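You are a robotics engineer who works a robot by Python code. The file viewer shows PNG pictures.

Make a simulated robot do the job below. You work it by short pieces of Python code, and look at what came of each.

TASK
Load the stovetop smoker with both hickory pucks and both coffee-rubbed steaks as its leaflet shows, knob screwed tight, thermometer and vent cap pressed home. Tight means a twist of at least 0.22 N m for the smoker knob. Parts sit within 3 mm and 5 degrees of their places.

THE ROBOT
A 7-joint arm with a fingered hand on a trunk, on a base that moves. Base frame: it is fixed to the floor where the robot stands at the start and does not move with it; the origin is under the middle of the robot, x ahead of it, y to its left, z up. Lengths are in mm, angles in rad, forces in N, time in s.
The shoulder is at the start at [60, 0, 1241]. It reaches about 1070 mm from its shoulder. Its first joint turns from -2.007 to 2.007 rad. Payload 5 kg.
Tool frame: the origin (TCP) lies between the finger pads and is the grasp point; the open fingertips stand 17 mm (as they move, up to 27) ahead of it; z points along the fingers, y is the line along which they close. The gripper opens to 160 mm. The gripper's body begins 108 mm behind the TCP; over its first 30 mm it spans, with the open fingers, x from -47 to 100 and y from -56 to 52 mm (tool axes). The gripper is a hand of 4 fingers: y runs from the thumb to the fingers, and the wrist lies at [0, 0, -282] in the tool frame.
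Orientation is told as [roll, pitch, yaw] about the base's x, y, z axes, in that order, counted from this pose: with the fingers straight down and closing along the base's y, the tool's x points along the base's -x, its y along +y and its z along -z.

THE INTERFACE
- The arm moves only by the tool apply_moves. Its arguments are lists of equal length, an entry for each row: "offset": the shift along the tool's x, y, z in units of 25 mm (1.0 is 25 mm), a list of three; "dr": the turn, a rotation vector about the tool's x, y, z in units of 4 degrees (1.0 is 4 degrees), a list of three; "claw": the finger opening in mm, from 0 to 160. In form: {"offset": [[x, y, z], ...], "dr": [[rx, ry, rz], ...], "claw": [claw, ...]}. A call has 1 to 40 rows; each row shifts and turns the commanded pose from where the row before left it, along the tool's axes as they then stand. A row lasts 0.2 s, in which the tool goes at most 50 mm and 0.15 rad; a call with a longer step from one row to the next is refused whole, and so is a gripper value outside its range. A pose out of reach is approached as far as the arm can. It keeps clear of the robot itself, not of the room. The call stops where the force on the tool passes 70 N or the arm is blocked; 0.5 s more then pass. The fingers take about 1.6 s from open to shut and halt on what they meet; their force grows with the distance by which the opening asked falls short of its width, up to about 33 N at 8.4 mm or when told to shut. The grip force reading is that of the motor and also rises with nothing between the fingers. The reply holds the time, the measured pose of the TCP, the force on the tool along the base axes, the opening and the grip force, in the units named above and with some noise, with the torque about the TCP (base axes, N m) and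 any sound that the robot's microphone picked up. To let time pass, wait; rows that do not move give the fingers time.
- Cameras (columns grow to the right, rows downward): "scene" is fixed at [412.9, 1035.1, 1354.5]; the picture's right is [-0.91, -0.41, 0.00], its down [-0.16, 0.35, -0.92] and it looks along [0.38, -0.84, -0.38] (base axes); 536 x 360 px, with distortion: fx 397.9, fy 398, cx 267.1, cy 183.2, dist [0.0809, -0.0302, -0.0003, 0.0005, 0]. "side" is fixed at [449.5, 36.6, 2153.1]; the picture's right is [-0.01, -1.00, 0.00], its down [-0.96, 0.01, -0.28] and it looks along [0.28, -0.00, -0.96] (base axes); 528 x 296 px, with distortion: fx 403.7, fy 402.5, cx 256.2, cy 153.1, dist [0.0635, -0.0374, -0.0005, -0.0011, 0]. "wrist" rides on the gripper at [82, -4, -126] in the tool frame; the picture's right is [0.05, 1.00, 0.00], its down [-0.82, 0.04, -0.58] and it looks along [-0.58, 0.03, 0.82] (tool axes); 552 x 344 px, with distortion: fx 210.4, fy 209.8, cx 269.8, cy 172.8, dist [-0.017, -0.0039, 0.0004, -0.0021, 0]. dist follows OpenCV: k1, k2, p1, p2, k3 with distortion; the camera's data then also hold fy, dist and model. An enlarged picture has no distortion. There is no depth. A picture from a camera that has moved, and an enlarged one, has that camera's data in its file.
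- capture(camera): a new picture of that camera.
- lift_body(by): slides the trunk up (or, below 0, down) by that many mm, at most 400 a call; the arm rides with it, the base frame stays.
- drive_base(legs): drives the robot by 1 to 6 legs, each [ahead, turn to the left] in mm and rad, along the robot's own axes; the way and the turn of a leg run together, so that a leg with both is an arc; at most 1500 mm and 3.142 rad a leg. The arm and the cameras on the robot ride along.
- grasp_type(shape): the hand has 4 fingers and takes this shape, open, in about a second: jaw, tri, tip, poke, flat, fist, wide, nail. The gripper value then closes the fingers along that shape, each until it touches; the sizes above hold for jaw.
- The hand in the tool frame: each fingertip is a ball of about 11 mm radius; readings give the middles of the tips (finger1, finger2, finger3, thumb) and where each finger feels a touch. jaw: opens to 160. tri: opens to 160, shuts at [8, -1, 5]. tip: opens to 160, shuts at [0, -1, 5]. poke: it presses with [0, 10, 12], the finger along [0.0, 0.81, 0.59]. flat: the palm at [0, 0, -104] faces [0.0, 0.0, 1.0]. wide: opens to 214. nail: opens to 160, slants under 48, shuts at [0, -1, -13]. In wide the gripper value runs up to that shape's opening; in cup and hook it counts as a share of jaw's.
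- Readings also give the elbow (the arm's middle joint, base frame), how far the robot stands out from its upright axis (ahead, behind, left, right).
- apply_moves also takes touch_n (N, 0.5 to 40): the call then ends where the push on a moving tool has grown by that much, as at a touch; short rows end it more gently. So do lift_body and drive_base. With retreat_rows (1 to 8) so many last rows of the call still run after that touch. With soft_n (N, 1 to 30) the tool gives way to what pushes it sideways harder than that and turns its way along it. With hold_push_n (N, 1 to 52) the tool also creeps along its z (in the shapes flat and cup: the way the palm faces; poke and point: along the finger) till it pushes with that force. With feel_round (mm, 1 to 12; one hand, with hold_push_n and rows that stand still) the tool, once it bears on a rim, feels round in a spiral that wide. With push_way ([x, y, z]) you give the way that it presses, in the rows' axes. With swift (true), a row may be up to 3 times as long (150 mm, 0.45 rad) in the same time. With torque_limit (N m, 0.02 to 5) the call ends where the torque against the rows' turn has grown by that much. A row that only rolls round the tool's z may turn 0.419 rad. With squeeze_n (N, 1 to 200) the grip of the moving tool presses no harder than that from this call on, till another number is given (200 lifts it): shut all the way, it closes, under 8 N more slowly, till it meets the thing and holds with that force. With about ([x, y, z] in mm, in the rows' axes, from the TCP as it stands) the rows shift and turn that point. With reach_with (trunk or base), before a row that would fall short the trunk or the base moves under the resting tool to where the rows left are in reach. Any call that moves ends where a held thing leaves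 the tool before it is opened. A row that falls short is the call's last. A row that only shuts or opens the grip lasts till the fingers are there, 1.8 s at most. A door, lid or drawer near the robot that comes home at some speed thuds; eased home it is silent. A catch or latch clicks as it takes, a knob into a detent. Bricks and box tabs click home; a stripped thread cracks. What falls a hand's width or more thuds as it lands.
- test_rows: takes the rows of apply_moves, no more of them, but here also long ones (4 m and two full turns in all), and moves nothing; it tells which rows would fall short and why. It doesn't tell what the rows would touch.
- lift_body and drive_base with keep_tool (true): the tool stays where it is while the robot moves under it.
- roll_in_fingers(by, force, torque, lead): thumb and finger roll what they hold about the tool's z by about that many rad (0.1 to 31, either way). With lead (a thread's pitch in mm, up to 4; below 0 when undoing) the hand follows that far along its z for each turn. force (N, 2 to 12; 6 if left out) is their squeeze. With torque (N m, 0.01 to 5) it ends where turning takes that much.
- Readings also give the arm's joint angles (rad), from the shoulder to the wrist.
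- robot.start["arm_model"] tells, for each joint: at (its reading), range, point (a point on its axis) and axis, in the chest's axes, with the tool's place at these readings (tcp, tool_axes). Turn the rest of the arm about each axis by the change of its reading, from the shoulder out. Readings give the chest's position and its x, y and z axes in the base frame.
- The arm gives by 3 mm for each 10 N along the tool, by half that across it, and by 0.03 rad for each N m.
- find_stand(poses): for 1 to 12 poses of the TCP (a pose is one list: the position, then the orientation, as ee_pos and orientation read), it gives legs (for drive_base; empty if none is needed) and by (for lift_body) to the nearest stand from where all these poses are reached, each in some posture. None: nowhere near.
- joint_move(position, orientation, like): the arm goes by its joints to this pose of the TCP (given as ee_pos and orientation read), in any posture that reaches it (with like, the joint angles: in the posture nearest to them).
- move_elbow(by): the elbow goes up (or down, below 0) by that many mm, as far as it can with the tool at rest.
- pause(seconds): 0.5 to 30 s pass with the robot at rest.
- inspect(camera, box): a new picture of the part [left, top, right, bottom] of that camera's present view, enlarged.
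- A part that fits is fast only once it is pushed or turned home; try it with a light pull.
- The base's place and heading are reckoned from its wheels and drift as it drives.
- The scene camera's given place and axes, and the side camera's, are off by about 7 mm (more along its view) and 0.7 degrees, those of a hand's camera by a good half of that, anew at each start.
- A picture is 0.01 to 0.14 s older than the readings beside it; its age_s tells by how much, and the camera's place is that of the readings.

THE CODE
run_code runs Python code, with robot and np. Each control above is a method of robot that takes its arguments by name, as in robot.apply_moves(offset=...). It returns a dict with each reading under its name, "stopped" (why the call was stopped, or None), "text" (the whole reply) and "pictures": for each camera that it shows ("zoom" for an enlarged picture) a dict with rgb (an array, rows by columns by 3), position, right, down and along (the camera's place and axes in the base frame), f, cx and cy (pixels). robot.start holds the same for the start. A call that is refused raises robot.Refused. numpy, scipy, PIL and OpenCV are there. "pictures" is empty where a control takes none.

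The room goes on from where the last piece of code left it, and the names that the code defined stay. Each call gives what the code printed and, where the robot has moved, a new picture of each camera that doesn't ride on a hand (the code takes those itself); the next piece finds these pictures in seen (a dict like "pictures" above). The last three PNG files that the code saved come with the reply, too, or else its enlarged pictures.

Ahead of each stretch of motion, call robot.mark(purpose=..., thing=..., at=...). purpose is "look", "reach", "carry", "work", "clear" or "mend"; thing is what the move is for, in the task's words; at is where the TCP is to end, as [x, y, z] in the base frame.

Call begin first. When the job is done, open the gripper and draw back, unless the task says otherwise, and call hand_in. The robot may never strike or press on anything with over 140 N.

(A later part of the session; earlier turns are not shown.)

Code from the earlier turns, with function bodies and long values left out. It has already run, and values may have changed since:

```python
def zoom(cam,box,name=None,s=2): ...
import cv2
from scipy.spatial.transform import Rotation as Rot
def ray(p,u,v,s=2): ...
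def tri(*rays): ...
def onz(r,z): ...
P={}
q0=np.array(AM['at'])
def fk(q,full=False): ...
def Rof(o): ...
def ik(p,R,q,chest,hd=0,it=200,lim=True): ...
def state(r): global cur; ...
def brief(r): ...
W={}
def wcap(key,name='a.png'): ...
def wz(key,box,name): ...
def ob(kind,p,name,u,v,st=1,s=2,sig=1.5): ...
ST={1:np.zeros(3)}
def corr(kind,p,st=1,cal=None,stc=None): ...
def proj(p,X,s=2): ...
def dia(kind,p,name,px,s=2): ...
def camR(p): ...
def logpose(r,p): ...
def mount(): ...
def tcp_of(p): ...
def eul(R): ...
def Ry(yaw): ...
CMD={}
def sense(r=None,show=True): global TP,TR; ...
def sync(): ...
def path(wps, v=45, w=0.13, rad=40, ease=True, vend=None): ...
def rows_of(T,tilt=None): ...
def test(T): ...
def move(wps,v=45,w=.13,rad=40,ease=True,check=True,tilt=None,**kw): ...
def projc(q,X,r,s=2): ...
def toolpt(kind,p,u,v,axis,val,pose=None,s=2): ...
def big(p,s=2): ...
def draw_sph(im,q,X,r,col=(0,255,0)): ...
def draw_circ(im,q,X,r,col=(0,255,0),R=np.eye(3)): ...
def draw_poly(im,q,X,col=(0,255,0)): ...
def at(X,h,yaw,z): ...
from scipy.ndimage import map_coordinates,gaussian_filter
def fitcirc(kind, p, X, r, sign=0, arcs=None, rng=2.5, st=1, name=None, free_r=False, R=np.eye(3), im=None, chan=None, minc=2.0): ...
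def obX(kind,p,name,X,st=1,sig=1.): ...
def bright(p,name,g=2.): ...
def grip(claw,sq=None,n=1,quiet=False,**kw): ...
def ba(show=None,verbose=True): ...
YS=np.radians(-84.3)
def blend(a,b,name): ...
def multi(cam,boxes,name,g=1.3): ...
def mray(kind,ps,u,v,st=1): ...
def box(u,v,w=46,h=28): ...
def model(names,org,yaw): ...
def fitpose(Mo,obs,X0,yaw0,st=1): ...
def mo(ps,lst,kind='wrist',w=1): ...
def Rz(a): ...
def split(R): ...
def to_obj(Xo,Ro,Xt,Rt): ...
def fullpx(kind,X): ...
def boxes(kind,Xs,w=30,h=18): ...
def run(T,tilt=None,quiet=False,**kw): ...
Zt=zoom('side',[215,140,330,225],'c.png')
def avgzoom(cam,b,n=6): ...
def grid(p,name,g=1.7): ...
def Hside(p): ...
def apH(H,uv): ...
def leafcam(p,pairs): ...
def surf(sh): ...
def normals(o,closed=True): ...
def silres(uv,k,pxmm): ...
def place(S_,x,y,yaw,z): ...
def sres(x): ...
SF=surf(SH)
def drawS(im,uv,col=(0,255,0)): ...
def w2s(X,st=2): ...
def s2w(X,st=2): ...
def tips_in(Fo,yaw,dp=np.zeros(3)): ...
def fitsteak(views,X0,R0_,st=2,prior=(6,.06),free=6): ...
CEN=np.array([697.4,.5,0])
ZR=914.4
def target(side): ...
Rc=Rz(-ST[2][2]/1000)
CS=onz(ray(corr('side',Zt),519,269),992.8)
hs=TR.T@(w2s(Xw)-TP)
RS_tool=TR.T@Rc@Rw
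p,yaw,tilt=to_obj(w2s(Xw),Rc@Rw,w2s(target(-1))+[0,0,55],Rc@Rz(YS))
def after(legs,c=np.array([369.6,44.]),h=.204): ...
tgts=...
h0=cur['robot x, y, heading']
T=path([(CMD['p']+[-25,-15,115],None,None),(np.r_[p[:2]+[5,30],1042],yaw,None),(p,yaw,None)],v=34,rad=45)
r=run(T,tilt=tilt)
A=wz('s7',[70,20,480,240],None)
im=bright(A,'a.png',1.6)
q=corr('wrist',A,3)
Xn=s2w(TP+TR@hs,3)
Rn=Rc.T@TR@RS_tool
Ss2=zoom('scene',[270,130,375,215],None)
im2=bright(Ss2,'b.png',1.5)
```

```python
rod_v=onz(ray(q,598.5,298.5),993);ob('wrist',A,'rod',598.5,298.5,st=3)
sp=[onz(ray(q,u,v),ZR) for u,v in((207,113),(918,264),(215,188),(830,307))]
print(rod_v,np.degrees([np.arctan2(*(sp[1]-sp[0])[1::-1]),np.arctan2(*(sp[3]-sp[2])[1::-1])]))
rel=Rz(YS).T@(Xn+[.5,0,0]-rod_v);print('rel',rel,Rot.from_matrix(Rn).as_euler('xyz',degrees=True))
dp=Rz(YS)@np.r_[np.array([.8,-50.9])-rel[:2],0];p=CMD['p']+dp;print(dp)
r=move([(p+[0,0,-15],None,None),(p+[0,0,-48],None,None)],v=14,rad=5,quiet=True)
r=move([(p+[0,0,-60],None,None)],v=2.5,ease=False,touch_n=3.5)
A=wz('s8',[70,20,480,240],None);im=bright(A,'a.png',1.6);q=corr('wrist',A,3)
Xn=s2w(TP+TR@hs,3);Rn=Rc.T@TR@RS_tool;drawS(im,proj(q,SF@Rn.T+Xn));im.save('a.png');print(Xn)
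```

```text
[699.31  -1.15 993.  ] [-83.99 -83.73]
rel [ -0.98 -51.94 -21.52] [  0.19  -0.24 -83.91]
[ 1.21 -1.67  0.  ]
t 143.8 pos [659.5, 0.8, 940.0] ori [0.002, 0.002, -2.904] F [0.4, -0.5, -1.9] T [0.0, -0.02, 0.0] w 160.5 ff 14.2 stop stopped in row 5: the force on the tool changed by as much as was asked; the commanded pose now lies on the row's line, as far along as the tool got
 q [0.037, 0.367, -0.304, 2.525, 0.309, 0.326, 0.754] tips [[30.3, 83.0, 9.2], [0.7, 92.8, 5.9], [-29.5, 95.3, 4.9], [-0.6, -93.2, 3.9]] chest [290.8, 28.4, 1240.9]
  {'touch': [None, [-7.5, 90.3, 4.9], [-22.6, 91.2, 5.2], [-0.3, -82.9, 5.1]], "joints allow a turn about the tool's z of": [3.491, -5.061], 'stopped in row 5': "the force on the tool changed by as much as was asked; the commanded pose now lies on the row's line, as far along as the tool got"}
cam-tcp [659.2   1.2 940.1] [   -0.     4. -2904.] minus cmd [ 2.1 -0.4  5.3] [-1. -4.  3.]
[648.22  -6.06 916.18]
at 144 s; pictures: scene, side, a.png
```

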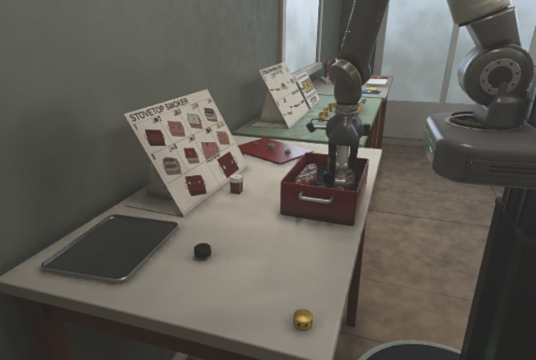

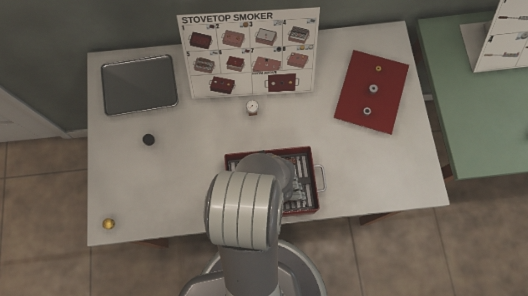

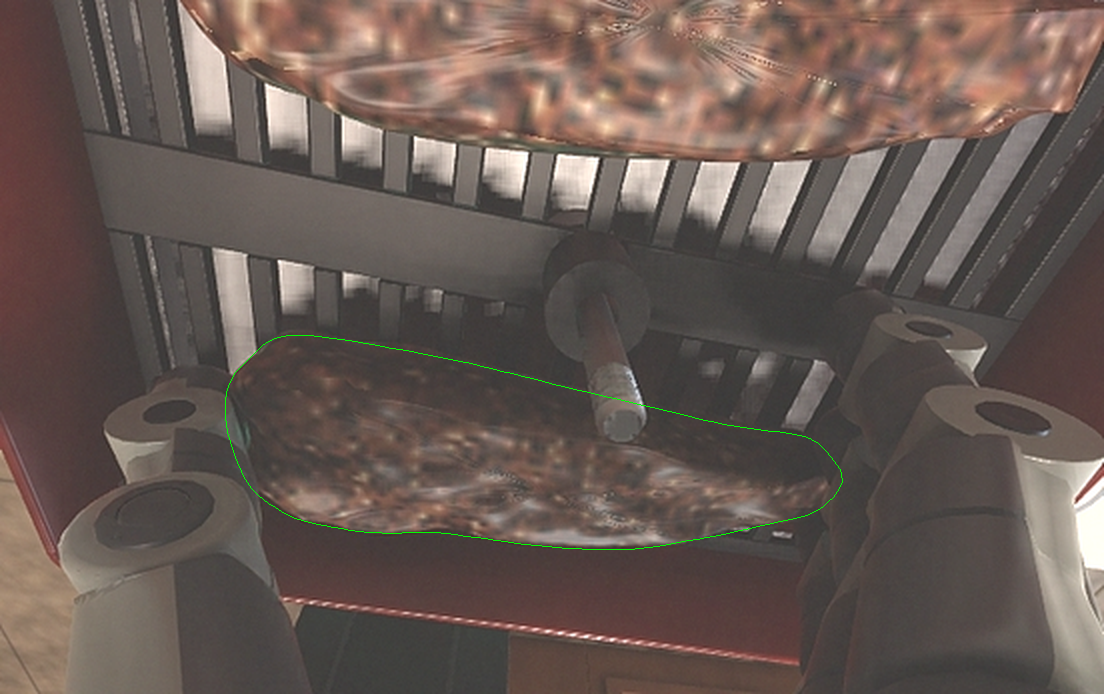

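```python
rod_v=onz(ray(q,621,423),993);print('rel',Rz(YS).T@(Xn+[.5,0,0]-rod_v));ob('wrist',A,'rod',621,423,st=3)
robot.mark(purpose='clear',thing='coffee-rubbed steak',at=[660,0,1040])
r=grip(184,n=2);assert r['grip_width']>180
A=wz('s9',[70,20,480,240],None);im=bright(A,'a.png',1.6);drawS(im,proj(corr('wrist',A,3),SF@Rn.T+Xn));im.save('a.png')
```

```text
rel [  0.54 -50.09 -76.82]
t 145.3 pos [659.5, 1.1, 939.7] ori [0.002, 0.002, -2.904] F [0.1, 0.1, -0.4] T [0.01, 0.0, 0.03] w 188.3 ff 0.1 stop None
 q [0.035, 0.368, -0.304, 2.525, 0.311, 0.325, 0.756] tips [[29.4, 101.5, -0.9], [-0.7, 103.0, -1.0], [-30.0, 102.9, -2.4], [0.8, -104.1, -4.1]] chest [290.7, 28.4, 1240.9]
  {'mean force': [-0.11, 0.0, -0.85], "joints allow a turn about the tool's z of": [3.491, -5.061]}
cam-tcp [659.1   1.6 939.7] [    1.     4. -2904.] minus cmd [ 2.  -0.1 -0.4] [-2. -4.  3.]
at 145 s; pictures: scene, side, a.png
```

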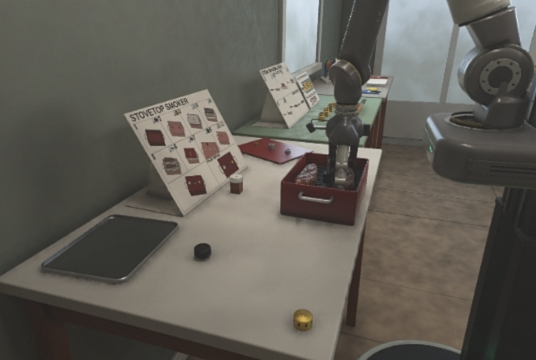

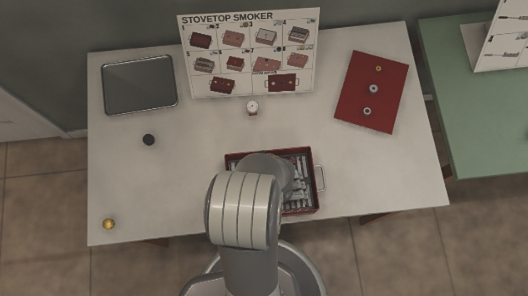

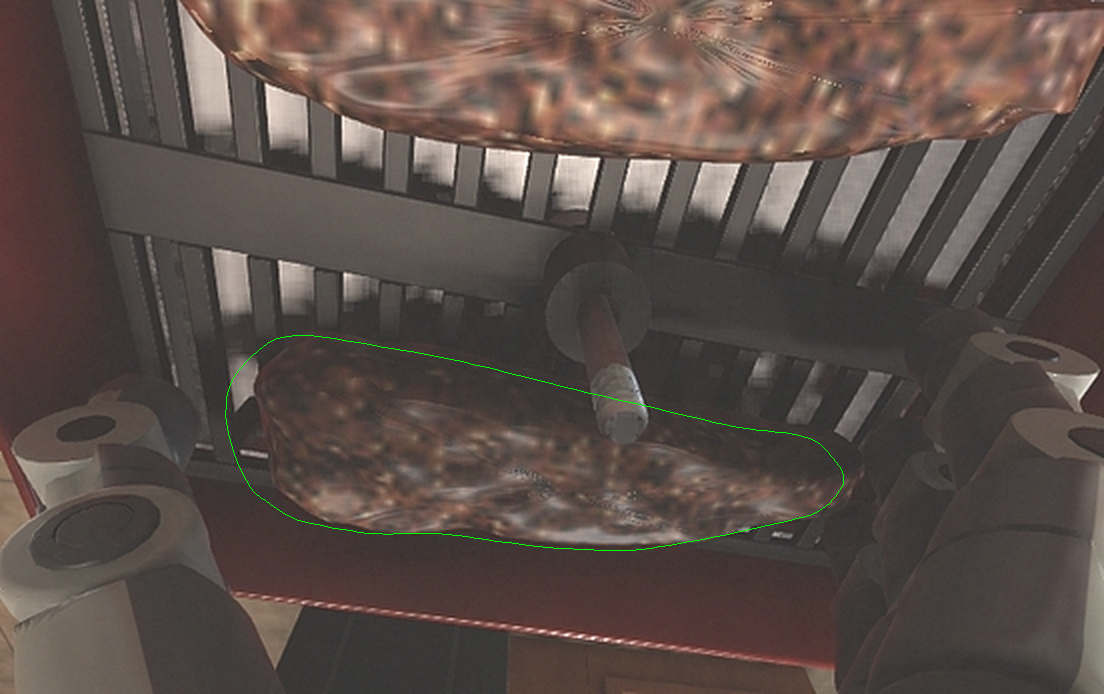

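```python
robot.mark(purpose='mend',thing='coffee-rubbed steak',at=[659,1,940])
r=grip(173,sq=3,n=2)
A=wz('s9',[70,20,480,240],None);im=bright(A,'a.png',1.9);drawS(im,proj(corr('wrist',A,3),SF@Rn.T+Xn));im.save('a.png')
```

```text
t 146.8 pos [659.8, 0.6, 940.3] ori [0.008, 0.004, -2.903] F [1.3, -0.4, 3.4] T [-0.26, -0.06, 0.05] w 171.8 ff 0.0 stop None
 q [0.019, 0.367, -0.314, 2.527, 0.302, 0.323, 0.768] tips [[30.1, 97.4, 3.0], [0.6, 97.7, 2.0], [-30.5, 95.8, 3.6], [0.3, -99.5, -0.4]] chest [290.6, 28.3, 1240.9]
  {'mean force': [0.22, -1.0, 1.31], 'touch': [None, [-6.5, 92.6, 5.7], [-22.4, 92.7, 5.2], None], "joints allow a turn about the tool's z of": [3.491, -5.061]}
cam-tcp [660.5   0.3 940.2] [   10.     3. -2902.] minus cmd [ 3.3 -1.3  0.2] [-11.  -5.   4.]
at 147 s; pictures: scene, side, a.png
```

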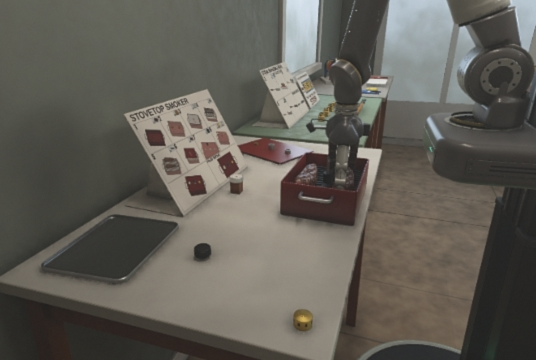

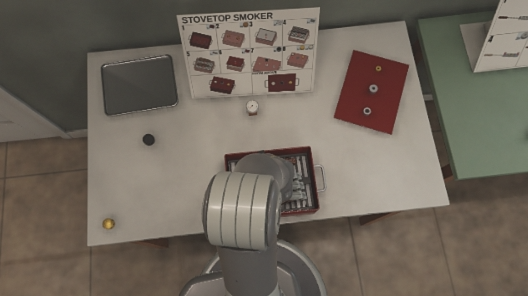

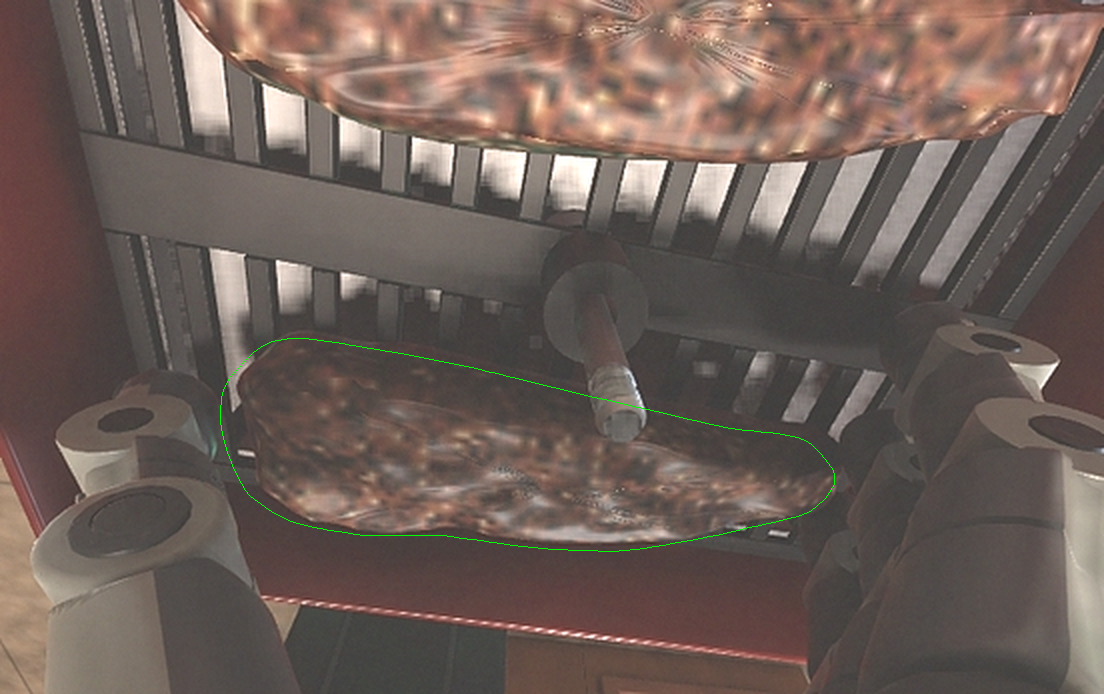

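```python
def shift(a,b,bx):
    g=lambda p:cv2.cvtColor(np.array(big(p)),cv2.COLOR_RGB2GRAY).astype(np.float32)
    A_,B_=g(a),g(b);A_-=gaussian_filter(A_,12);B_-=gaussian_filter(B_,12);l,t,r_,b_=bx
    m=cv2.matchTemplate(B_[t-30:b_+30,l-40:r_+40],A_[t:b_,l:r_],cv2.TM_CCOEFF_NORMED);_,s,_,(x,y)=cv2.minMaxLoc(m);return np.array([x-40,y-30]),round(s,2)
def stk(b):
    for nm,bx in dict(thick=(290,380,430,510),mid=(430,420,580,520),thin=(660,450,780,515),rackL=(130,150,500,300),rod=(585,370,655,445),far=(330,35,900,120)).items(): print(nm,shift(W['s8'],b,bx),end=' | ')
    print()
stk(W['s9']);print('px/mm',2*A['f']/((Xn+[0,0,28]-corr('wrist',A,3)['position'])@corr('wrist',A,3)['along']))
```

```text
thick (array([8, 0]), 0.95) | mid (array([ 8, -2]), 0.93) | thin (array([ 7, -6]), 0.92) | rackL (array([-2,  0]), 0.94) | rod (array([0, 0]), 0.92) | far (array([-2,  2]), 0.94) | 
px/mm 3.5499681054908234
at 147 s; pictures: none, as the robot has not moved
```

```python
dp=Rz(YS)@[-2.6,-2.0,.8]
r=move([(CMD['p']+dp,None,None)],v=1.2,ease=False)
stk(wz('t',[70,20,480,240],None))
r=grip(184,n=2)
A=wz('s9',[70,20,480,240],None);im=bright(A,'a.png',1.9);stk(A)
```

```text
t 148.0 pos [657.7, 3.8, 939.7] ori [0.007, 0.004, -2.903] F [1.1, -1.3, 1.3] T [-0.09, -0.04, 0.01] w 175.4 ff 0.0 stop None
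 q [0.016, 0.361, -0.312, 2.532, 0.304, 0.323, 0.77] tips [[30.1, 97.4, 3.0], [0.4, 95.0, 2.3], [-30.5, 95.8, 3.6], [0.3, -99.5, 0.3]] chest [290.7, 28.3, 1240.9]
  {'touch': [None, [-6.9, 89.0, 6.8], None, None], "joints allow a turn about the tool's z of": [3.491, -5.061]}
cam-tcp [658.    3.3 939.8] [    5.     3. -2901.] minus cmd [ 3.1 -0.7 -1. ] [-6. -3.  6.]
thick (array([-6, -9]), 0.88) | mid (array([-5, -8]), 0.95) | thin (array([-7, -7]), 0.93) | rackL (array([ 9, -6]), 0.85) | rod (array([ 18, -10]), 0.8) | far (array([15, -9]), 0.94) | 
t 148.8 pos [657.6, 4.0, 939.4] ori [0.002, 0.0, -2.904] F [0.6, -1.2, -0.2] T [-0.01, 0.0, -0.04] w 184.9 ff 0.1 stop None
 q [0.024, 0.361, -0.307, 2.532, 0.309, 0.325, 0.764] tips [[29.4, 102.6, -1.6], [0.3, 103.5, 0.1], [-30.5, 101.5, 0.2], [-0.6, -105.1, -3.2]] chest [290.7, 28.4, 1240.9]
  {'mean force': [0.28, -0.1, 0.18], "joints allow a turn about the tool's z of": [3.491, -5.061]}
cam-tcp [658.    3.  940.5] [    2.     1. -2904.] minus cmd [ 3.1 -1.  -0.3] [-4. -1.  3.]
thick (array([-6, -9]), 0.89) | mid (array([-5, -8]), 0.95) | thin (array([-6, -6]), 0.94) | rackL (array([10, -6]), 0.87) | rod (array([18, -9]), 0.82) | far (array([16, -9]), 0.93) |
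at 149 s; pictures: scene, side, a.png
```

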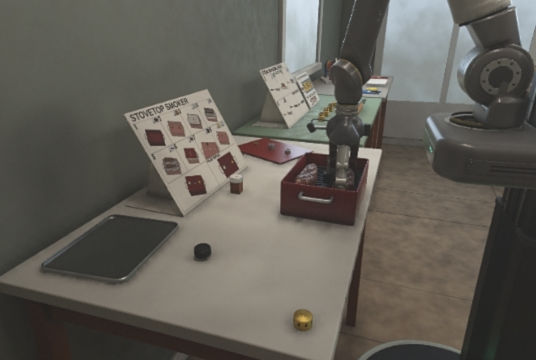

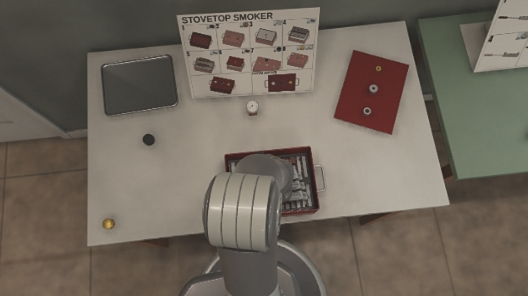

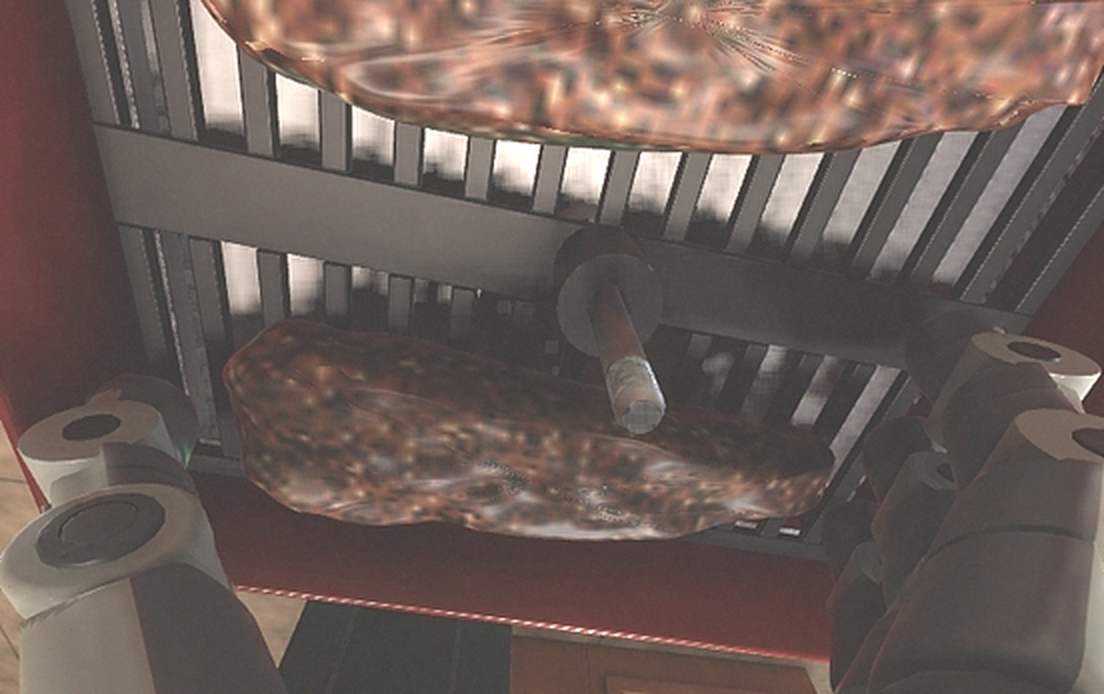

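```python
q=corr('wrist',A,3);rod_v=onz(ray(q,639,414),993)
olw=[(222,372),(245,345),(272,322),(305,320),(350,331),(420,338),(480,355),(540,372),(690,408),(760,424),(800,426),(825,440),(833,460),(820,505),(800,513),(760,518),(720,527),(665,538),(615,540),(545,538),(485,532),(435,521),(375,525),(318,514),(275,500),(245,472),(235,420)]
Xw,Rw=fitsteak([('wrist',A,olw,True)],np.r_[rod_v[:2],ZR+1.5]+Rz(YS)@[-3,-50.5,0],Rz(YS),st=3,prior=(6,.06),free=3)
rel=Rz(YS).T@(Xw-rod_v);print('rel',rel)
print('ends',[(Rz(YS).T@(onz(ray(q,u,v),z)-rod_v)).round(1) for u,v,z in((222,372,ZR+15.5),(243,468,ZR+17.5),(833,460,ZR+19),(822,503,ZR+18.5))])
print('tips',[(Rz(YS).T@(s2w(TP+TR@(np.array(t)+[0,0,4.5]),3)-np.r_[rod_v[:2],ZR])).round(1).tolist() for t in cur['fingertips']])
```

```text
steak [649.4  -3.4 915.9] rpy [  0.    0.  -84.9] rms 0.88
rel [ -2.4  -50.07 -77.1 ]
ends [array([-94.4, -41.7, -63.1]), array([-91.3, -72.3, -61.1]), array([ 81.1, -35.1, -59.6]), array([ 86.3, -51.1, -60.1])]
tips [[90.2, 2.1, 23.5], [95.2, -26.6, 21.8], [97.6, -57.4, 21.7], [-111.1, -57.0, 24.6]]
at 149 s; pictures: none, as the robot has not moved
```

```python
W['s9b']=A
p0=CMD['p'].copy()
r=move([(p0+Rz(YS)@[3,1,-6],None,None),(p0+Rz(YS)@[8.3,1,-6],None,None)],v=1.6,rad=1,ease=False)
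A=wz('s10',[70,20,480,240],None);im=bright(A,'a.png',1.9);stk(A)
print('tips',[(Rz(YS).T@(s2w(TP+TR@(np.array(t)+[0,0,4.5]),3)-np.r_[rod_v[:2],ZR])).round(1).tolist() for t in cur['fingertips']])
```

```text
t 150.7 pos [658.9, -4.3, 934.8] ori [0.002, 0.0, -2.904] F [0.3, 0.0, -0.3] T [0.03, 0.0, -0.02] w 184.8 ff 0.2 stop None
 q [0.072, 0.382, -0.284, 2.525, 0.326, 0.309, 0.73] tips [[29.4, 102.6, -1.6], [0.3, 103.5, 0.1], [-30.5, 101.5, 0.2], [-0.6, -105.1, -3.2]] chest [290.7, 28.3, 1240.9]
  {"joints allow a turn about the tool's z of": [3.316, -5.061]}
cam-tcp [658.9  -4.2 935.1] [    2.     3. -2904.] minus cmd [ 2.2 -0.1  0.2] [-3. -3.  2.]
thick (array([-40,   2]), 0.69) | mid (array([-37,   2]), 0.87) | thin (array([-28,   4]), 0.9) | rackL (array([-27,  -3]), 0.66) | rod (array([-28,   0]), 0.79) | far (array([-27, -14]), 0.45) | 
tips [[97.5, 2.3, 18.1], [102.5, -26.3, 16.3], [104.9, -57.1, 16.1], [-103.9, -56.7, 19.1]]
at 151 s; pictures: scene, side, a.png
```

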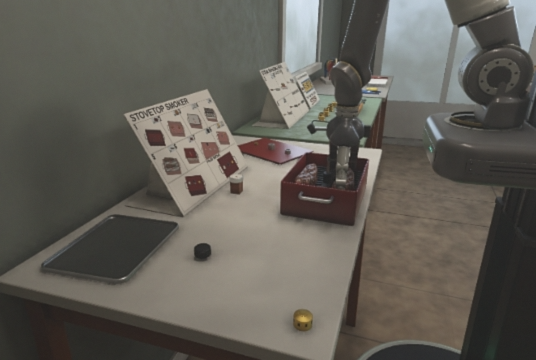

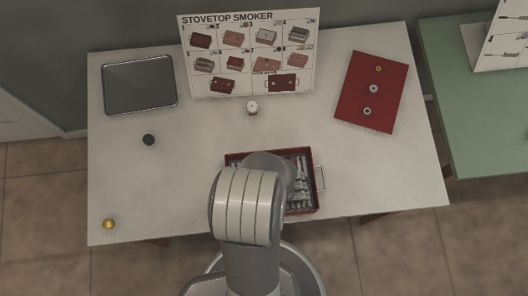

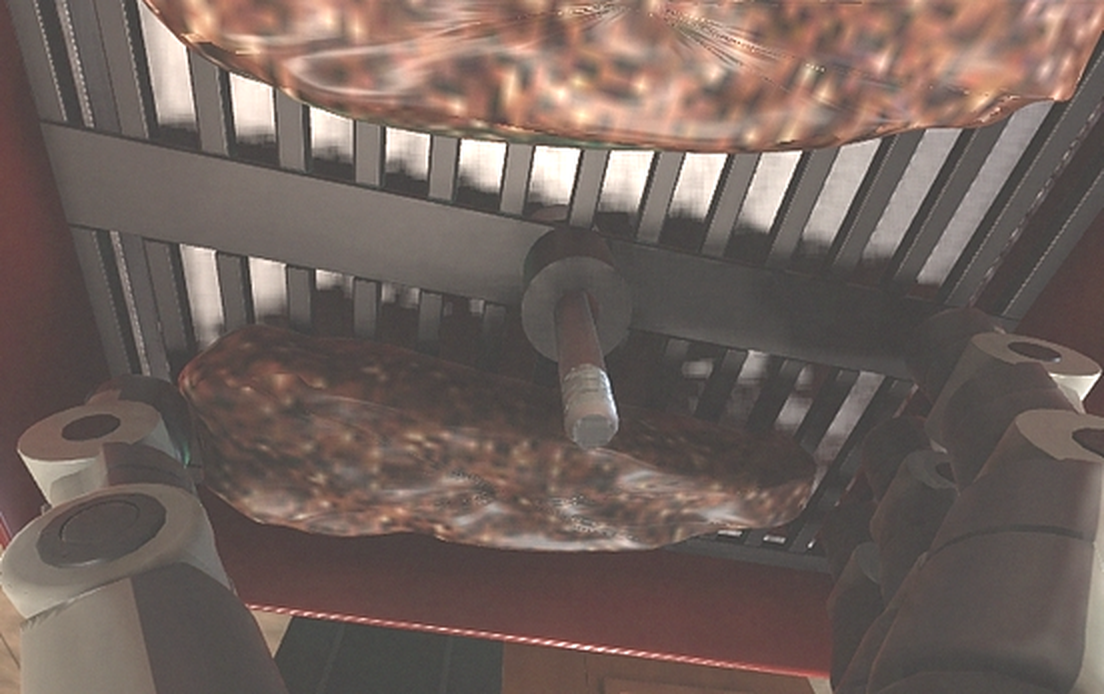

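```python
def rect(p,roduv,z=ZR+29,st=3,kind='wrist'):
    q=corr(kind,p,st);c=onz(ray(q,*roduv),993);xs_,ys_=np.meshgrid(np.arange(-110,110,.2),np.arange(-95,-15,.2))
    X=np.c_[xs_.ravel(),ys_.ravel(),0*xs_.ravel()]@Rz(YS).T+np.r_[c[:2],z];uv=proj(q,X,1).astype(np.float32)
    g=cv2.remap(cv2.cvtColor(p['rgb'],cv2.COLOR_RGB2GRAY).astype(np.float32),uv[:,0].reshape(xs_.shape),uv[:,1].reshape(xs_.shape),cv2.INTER_CUBIC);return g-gaussian_filter(g,15)
R8=rect(W['s8'],(621,423))
def rshift(p,roduv):
    B_=rect(p,roduv);out=[]
    for l,r_,t,b_ in((170,400,130,290),(400,560,130,260),(680,860,170,260)):
        m=cv2.matchTemplate(B_[t-30:b_+30,l-50:r_+50],R8[t:b_,l:r_],cv2.TM_CCOEFF_NORMED);_,s,_,(x,y)=cv2.minMaxLoc(m);out.append((round((x-50)*.2+.54,1),round((y-30)*.2-50.1,1),round(s,2)))
    print(out)
rshift(W['s9b'],(639,414));rshift(A,(591,430))
```

```text
[(-3.5, -49.7, 0.92), (-3.7, -50.1, 0.95), (-3.7, -50.7, 0.89)]
[(-3.9, -49.5, 0.92), (-3.9, -49.7, 0.91), (-3.9, -50.3, 0.81)]
at 151 s; pictures: none, as the robot has not moved
```

```python
r=move([(CMD['p']+Rz(YS)@[3.9,0,0],None,None)],v=.8,ease=False)
A=wz('s11',[70,20,480,240],None);im=bright(A,'a.png',1.9)
q=corr('wrist',A,3);q0_=corr('wrist',W['s10'],3);print(proj(q,onz(ray(q0_,591,430),993)))
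```

```text
t 152.2 pos [659.1, -8.1, 933.9] ori [0.002, 0.0, -2.904] F [-0.1, 0.5, 0.1] T [0.03, 0.01, -0.03] w 183.9 ff 0.1 stop None
 q [0.087, 0.384, -0.284, 2.522, 0.325, 0.311, 0.714] tips [[29.4, 102.6, -1.6], [0.3, 103.5, 0.1], [-30.5, 101.5, 0.2], [-0.6, -105.1, -3.2]] chest [290.7, 28.5, 1240.9]
  {'touch': [None, None, None, [-0.1, -92.9, -2.2]], "joints allow a turn about the tool's z of": [3.491, -5.061]}
cam-tcp [659.1  -8.9 933.8] [    3.     2. -2904.] minus cmd [ 2.  -0.9 -1.1] [-4. -2.  3.]
[560.14 428.46]
at 152 s; pictures: scene, side, a.png
```

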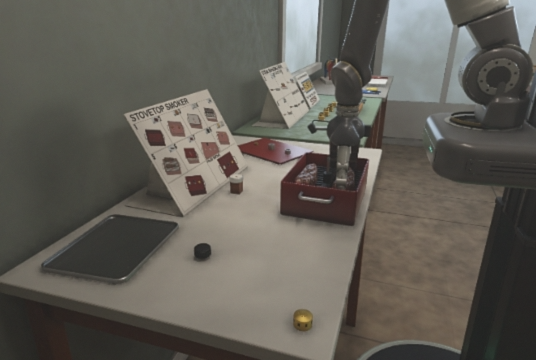

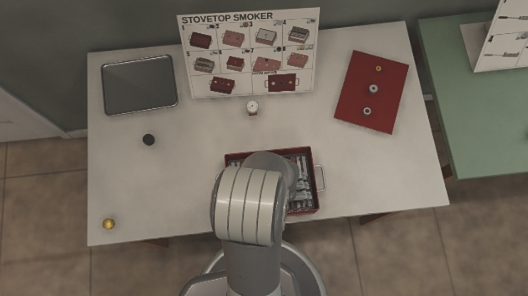

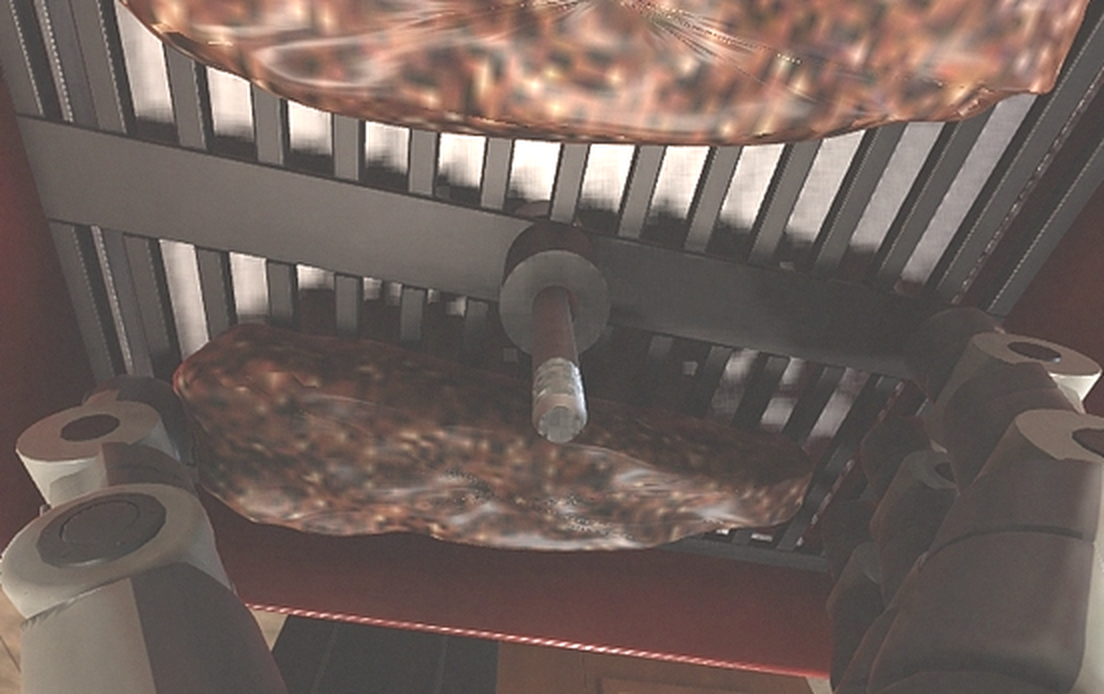

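```python
rshift(A,(558,423))
robot.mark(purpose='clear',thing='coffee-rubbed steak',at=[660,-5,1040])
p0=CMD['p'].copy()
r=move([(p0+Rz(YS)@[-4,0,2],None,None),(p0+Rz(YS)@[-4,0,120],None,None),([830,-230,1040],np.radians(-158),160)],v=40,rad=40,quiet=True)
robot.mark(purpose='reach',thing='lid',at=[1025,-358,893])
r=state(robot.grasp_type(shape='tri'));brief(r);CMD['claw']=160;sense(r)
Zk=avgzoom('side',[222,142,322,222],3);im=bright(Zk,'b.png',1.4);qk=corr('side',Zk)
for s_ in (1,-1): drawS(im,proj(qk,SF@Rz(YS).T+target(s_)-CEN+CS))
im.save('b.png')
Sk=zoom('scene',[275,145,370,215],None);im=bright(Sk,'c.png',1.5)
for s_ in (1,-1): drawS(im,proj(corr('scene',Sk),SF@Rz(YS).T+target(s_)))
im.save('c.png');wcap('w18','a.png')
```

```text
[(0.5, -49.3, 0.92), (0.3, -49.7, 0.9), (-0.5, -50.3, 0.79)]
t 156.0 pos [833.5, -230.4, 1040.9] ori [0.0, 0.0, -2.757] F [0.2, -0.9, -0.5] T [0.01, 0.02, 0.0] w 158.9 ff 0.1 stop None
 q [0.344, 0.588, -0.478, 1.752, 0.061, 1.03, 0.143] tips [[29.2, 90.7, 5.7], [0.1, 91.2, 5.9], [-30.4, 123.3, -14.4], [0.2, -92.1, 3.9]] chest [290.8, 28.3, 1240.9]
cam-tcp [ 833.8 -231.2 1040.9] [    2.     2. -2759.] minus cmd [ 3.8 -1.2  0.9] [-3. -2. -1.]
at 156 s; pictures: scene, side, b.png, c.png, a.png
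```

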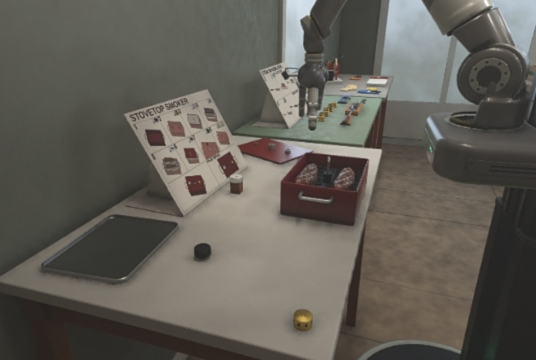

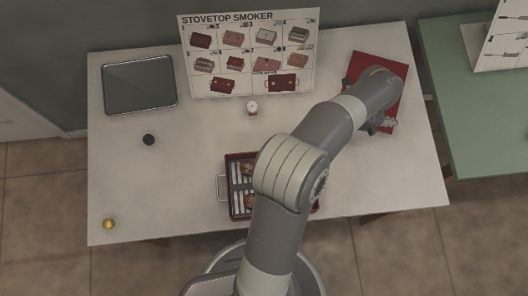

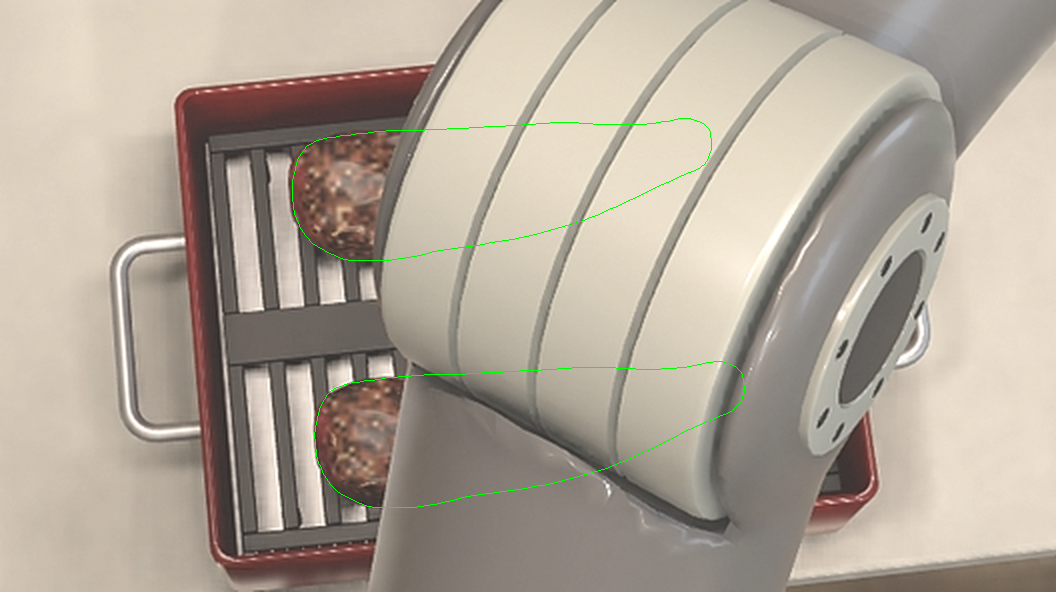

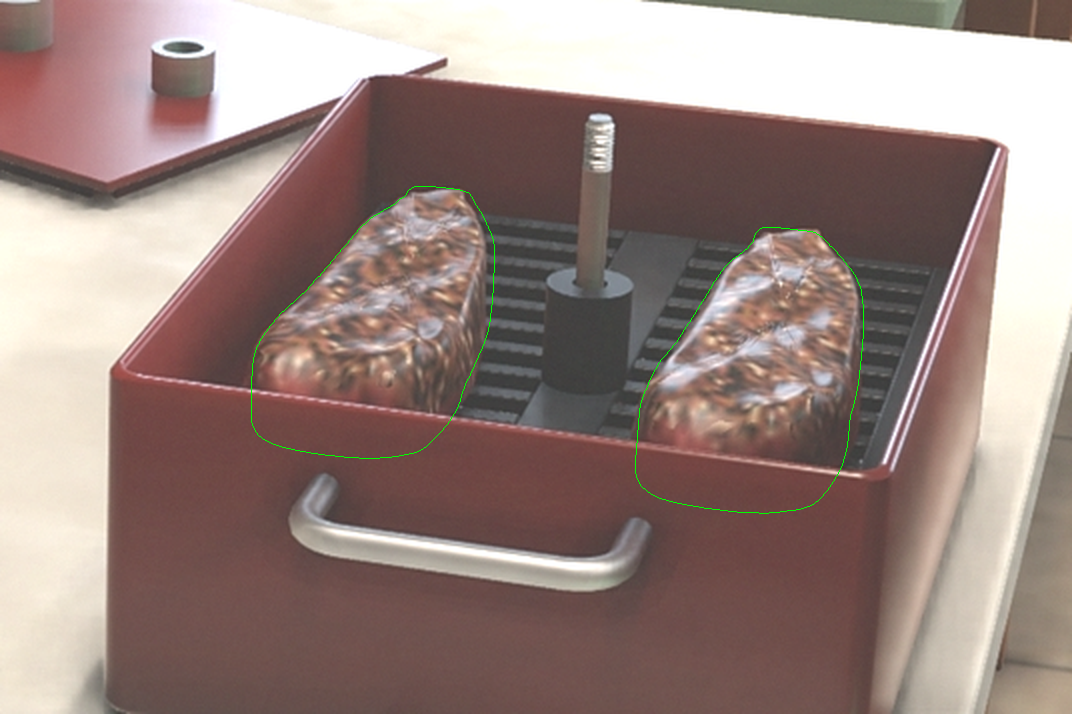

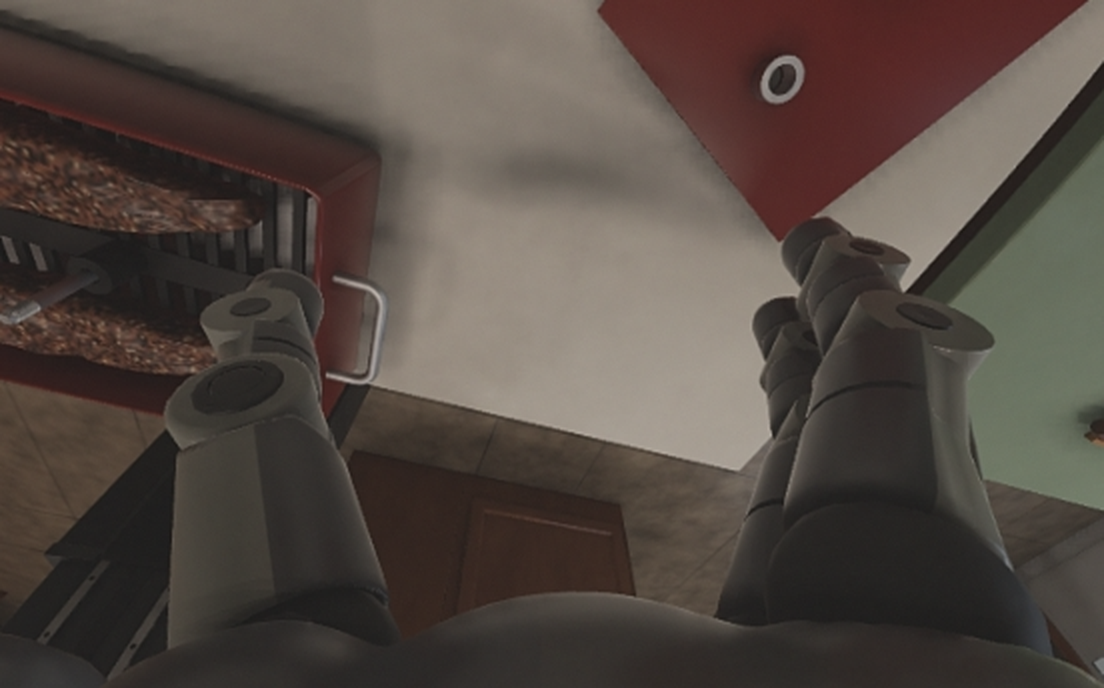

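```python
B=wz('w18a',[290,0,430,125],None);Xv,rr=fitcirc('wrist',B,onz(ray(corr('wrist',W['w18'],3),782,79),883.5),12,-1,rng=3,free_r=True,st=3,name='a.png',chan=[0,0,1]);obX('wrist',B,'lvent',Xv,st=3)
ob('wrist',W['w18'],'l3',597,12,st=3,sig=1);ob('wrist',W['w18'],'l2',780,241,st=3,sig=1)
ba(show=['rod','lhub','lvent','lbrass','l1','l2','l3','knob','thermo','cap'])
YL=np.radians(-18.1)
yg=np.radians(-153);tl=np.radians([-3.8,3.0,0]);Rt=Ry(yg)@Rot.from_rotvec(tl).as_matrix()
tg=w2s(P['lhub'],3)-Rt@np.array([11,1,3.5]);print(tg)
T=path([(tg+[-25,12,75],yg,80),(tg+[0,0,36],yg,54),(tg,yg,54)],v=40,rad=10)
print(robot.test_rows(**rows_of(T,tl)[0])['text'])
```

```text
fit [ 956.69 -327.92  883.5 ] r 12.08 n 120 mad 0.0
{'side': array([ 1.22,  4.83, -4.98, -4.73, -9.3 , -3.6 ]), 'scene': array([ 5.22,  5.63, -4.01,  0.67, -6.47, -7.97]), 'wrist': array([-0.99,  0.95, -0.62,  1.89, -0.53,  1.54])} {1: array([0., 0., 0.]), 2: array([-0.42, -0.7 ,  3.74]), 3: array([-1.79,  0.54, -2.15])} rms 0.37
sd cal [0.53 0.65 0.54 1.67 1.56 1.75]
view rms [0.46 0.66 0.4  0.46 0.47 0.34]
rod [697.6   0.2 993.1] [0.6 0.7 0.7]
lhub [1034.6 -354.   887.6] [1.6 1.6 1.8]
lvent [ 953.2 -327.6  883.7] [1.3 1.3 1.7]
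lbrass [1115.1 -379.9  875.7] [1.9 2.1 2.1]
l1 [1131.4 -490.   866.8] [1.9 2.1 1.5]
l2 [ 875.3 -406.8  866.8] [1.3 1.4 1.5]
l3 [ 936.6 -217.   866.8] [1.1 1.  1.5]
knob [857.8 404.3 880.1] [1.5 1.1 1.9]
thermo [964.5  57.8 908.8] [0.7 0.7 0.9]
cap [582.1 509.1 879.7] [1.2 1.2 1.2]
[1026.61 -357.79  890.43]
every row is in reach
fingertips at the last pose, as now bent (base frame): [[1099.0, -425.0, 892.0], [1073.0, -438.0, 891.0], [1059.0, -480.0, 911.0], [989.0, -275.0, 880.0]]
at 156 s; pictures: scene, side, a.png
```

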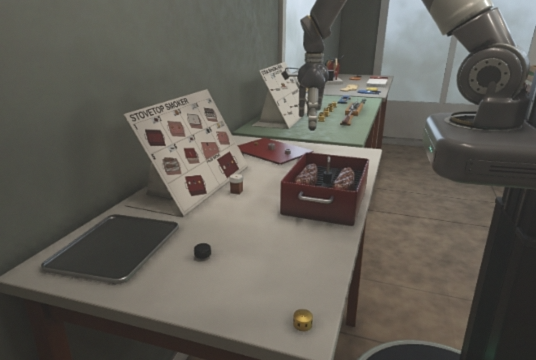

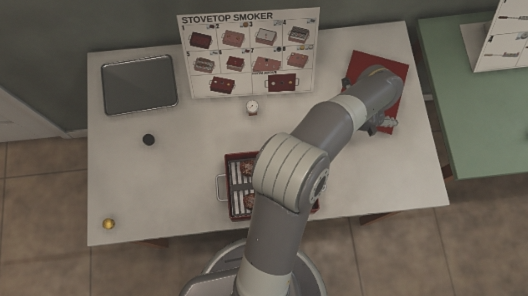

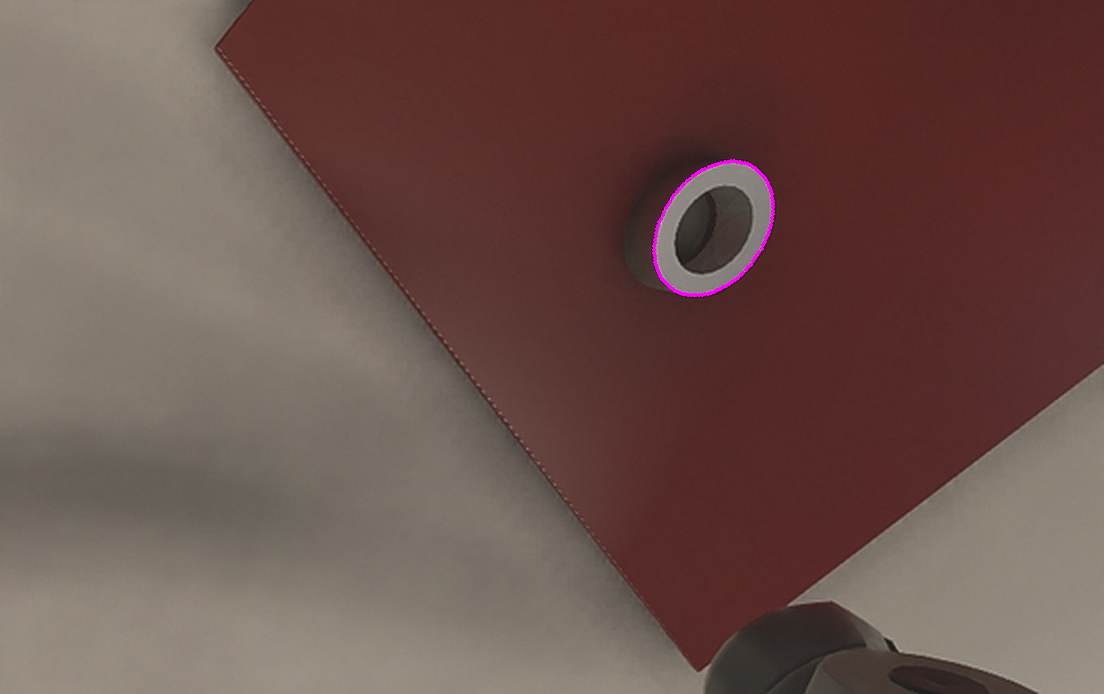

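```python
b0=np.array([3.,-1,0])
r=move([(tg-b0+[-25,12,75],yg,70),(tg-b0+[0,0,36],yg,54)],v=40,rad=25,tilt=tl)
A=wz('w19',[215,75,335,175],None)
X,rr=fitcirc('wrist',A,P['lhub'],5,1,rng=4,free_r=True,name='a.png',st=3,minc=.7);print(TR.T@(w2s(X,3)-TP));wcap('w19f','b.png')
Zk=avgzoom('side',[222,142,322,222],3);im=bright(Zk,'c.png',1.4);qk=corr('side',Zk)
CS=onz(ray(corr('side',Zt),519,269),993);CS[2]=0
for s_ in (1,-1): drawS(im,proj(qk,SF@Rz(YS).T+target(s_)-CEN+CS))
im.save('c.png')
```

```text
t 158.3 pos [1028.9, -356.6, 926.8] ori [0.062, 0.049, -2.665] F [0.4, 0.2, -0.9] T [0.02, 0.02, 0.01] w 61.7 ff 0.1 stop None
 q [0.609, 1.302, -0.386, 0.667, 0.038, 1.347, 0.051] tips [[29.8, 39.0, 6.0], [-0.4, 38.2, 5.5], [-30.5, 124.5, -15.6], [0.2, -45.9, 3.4]] chest [291.0, 28.2, 1240.9]
  {"joints allow a turn about the tool's z of": [3.142, -3.316]}
cam-tcp [1027.9 -355.9  927.2] [   64.    51. -2667.] minus cmd [4.3 0.9 0.8] [2. 3. 2.]
fit [1033.96 -352.88  887.59] r 5.01 n 120 mad 0.0
[ 7.12 -1.45 40.06]
at 158 s; pictures: scene, side, a.png, b.png, c.png
```

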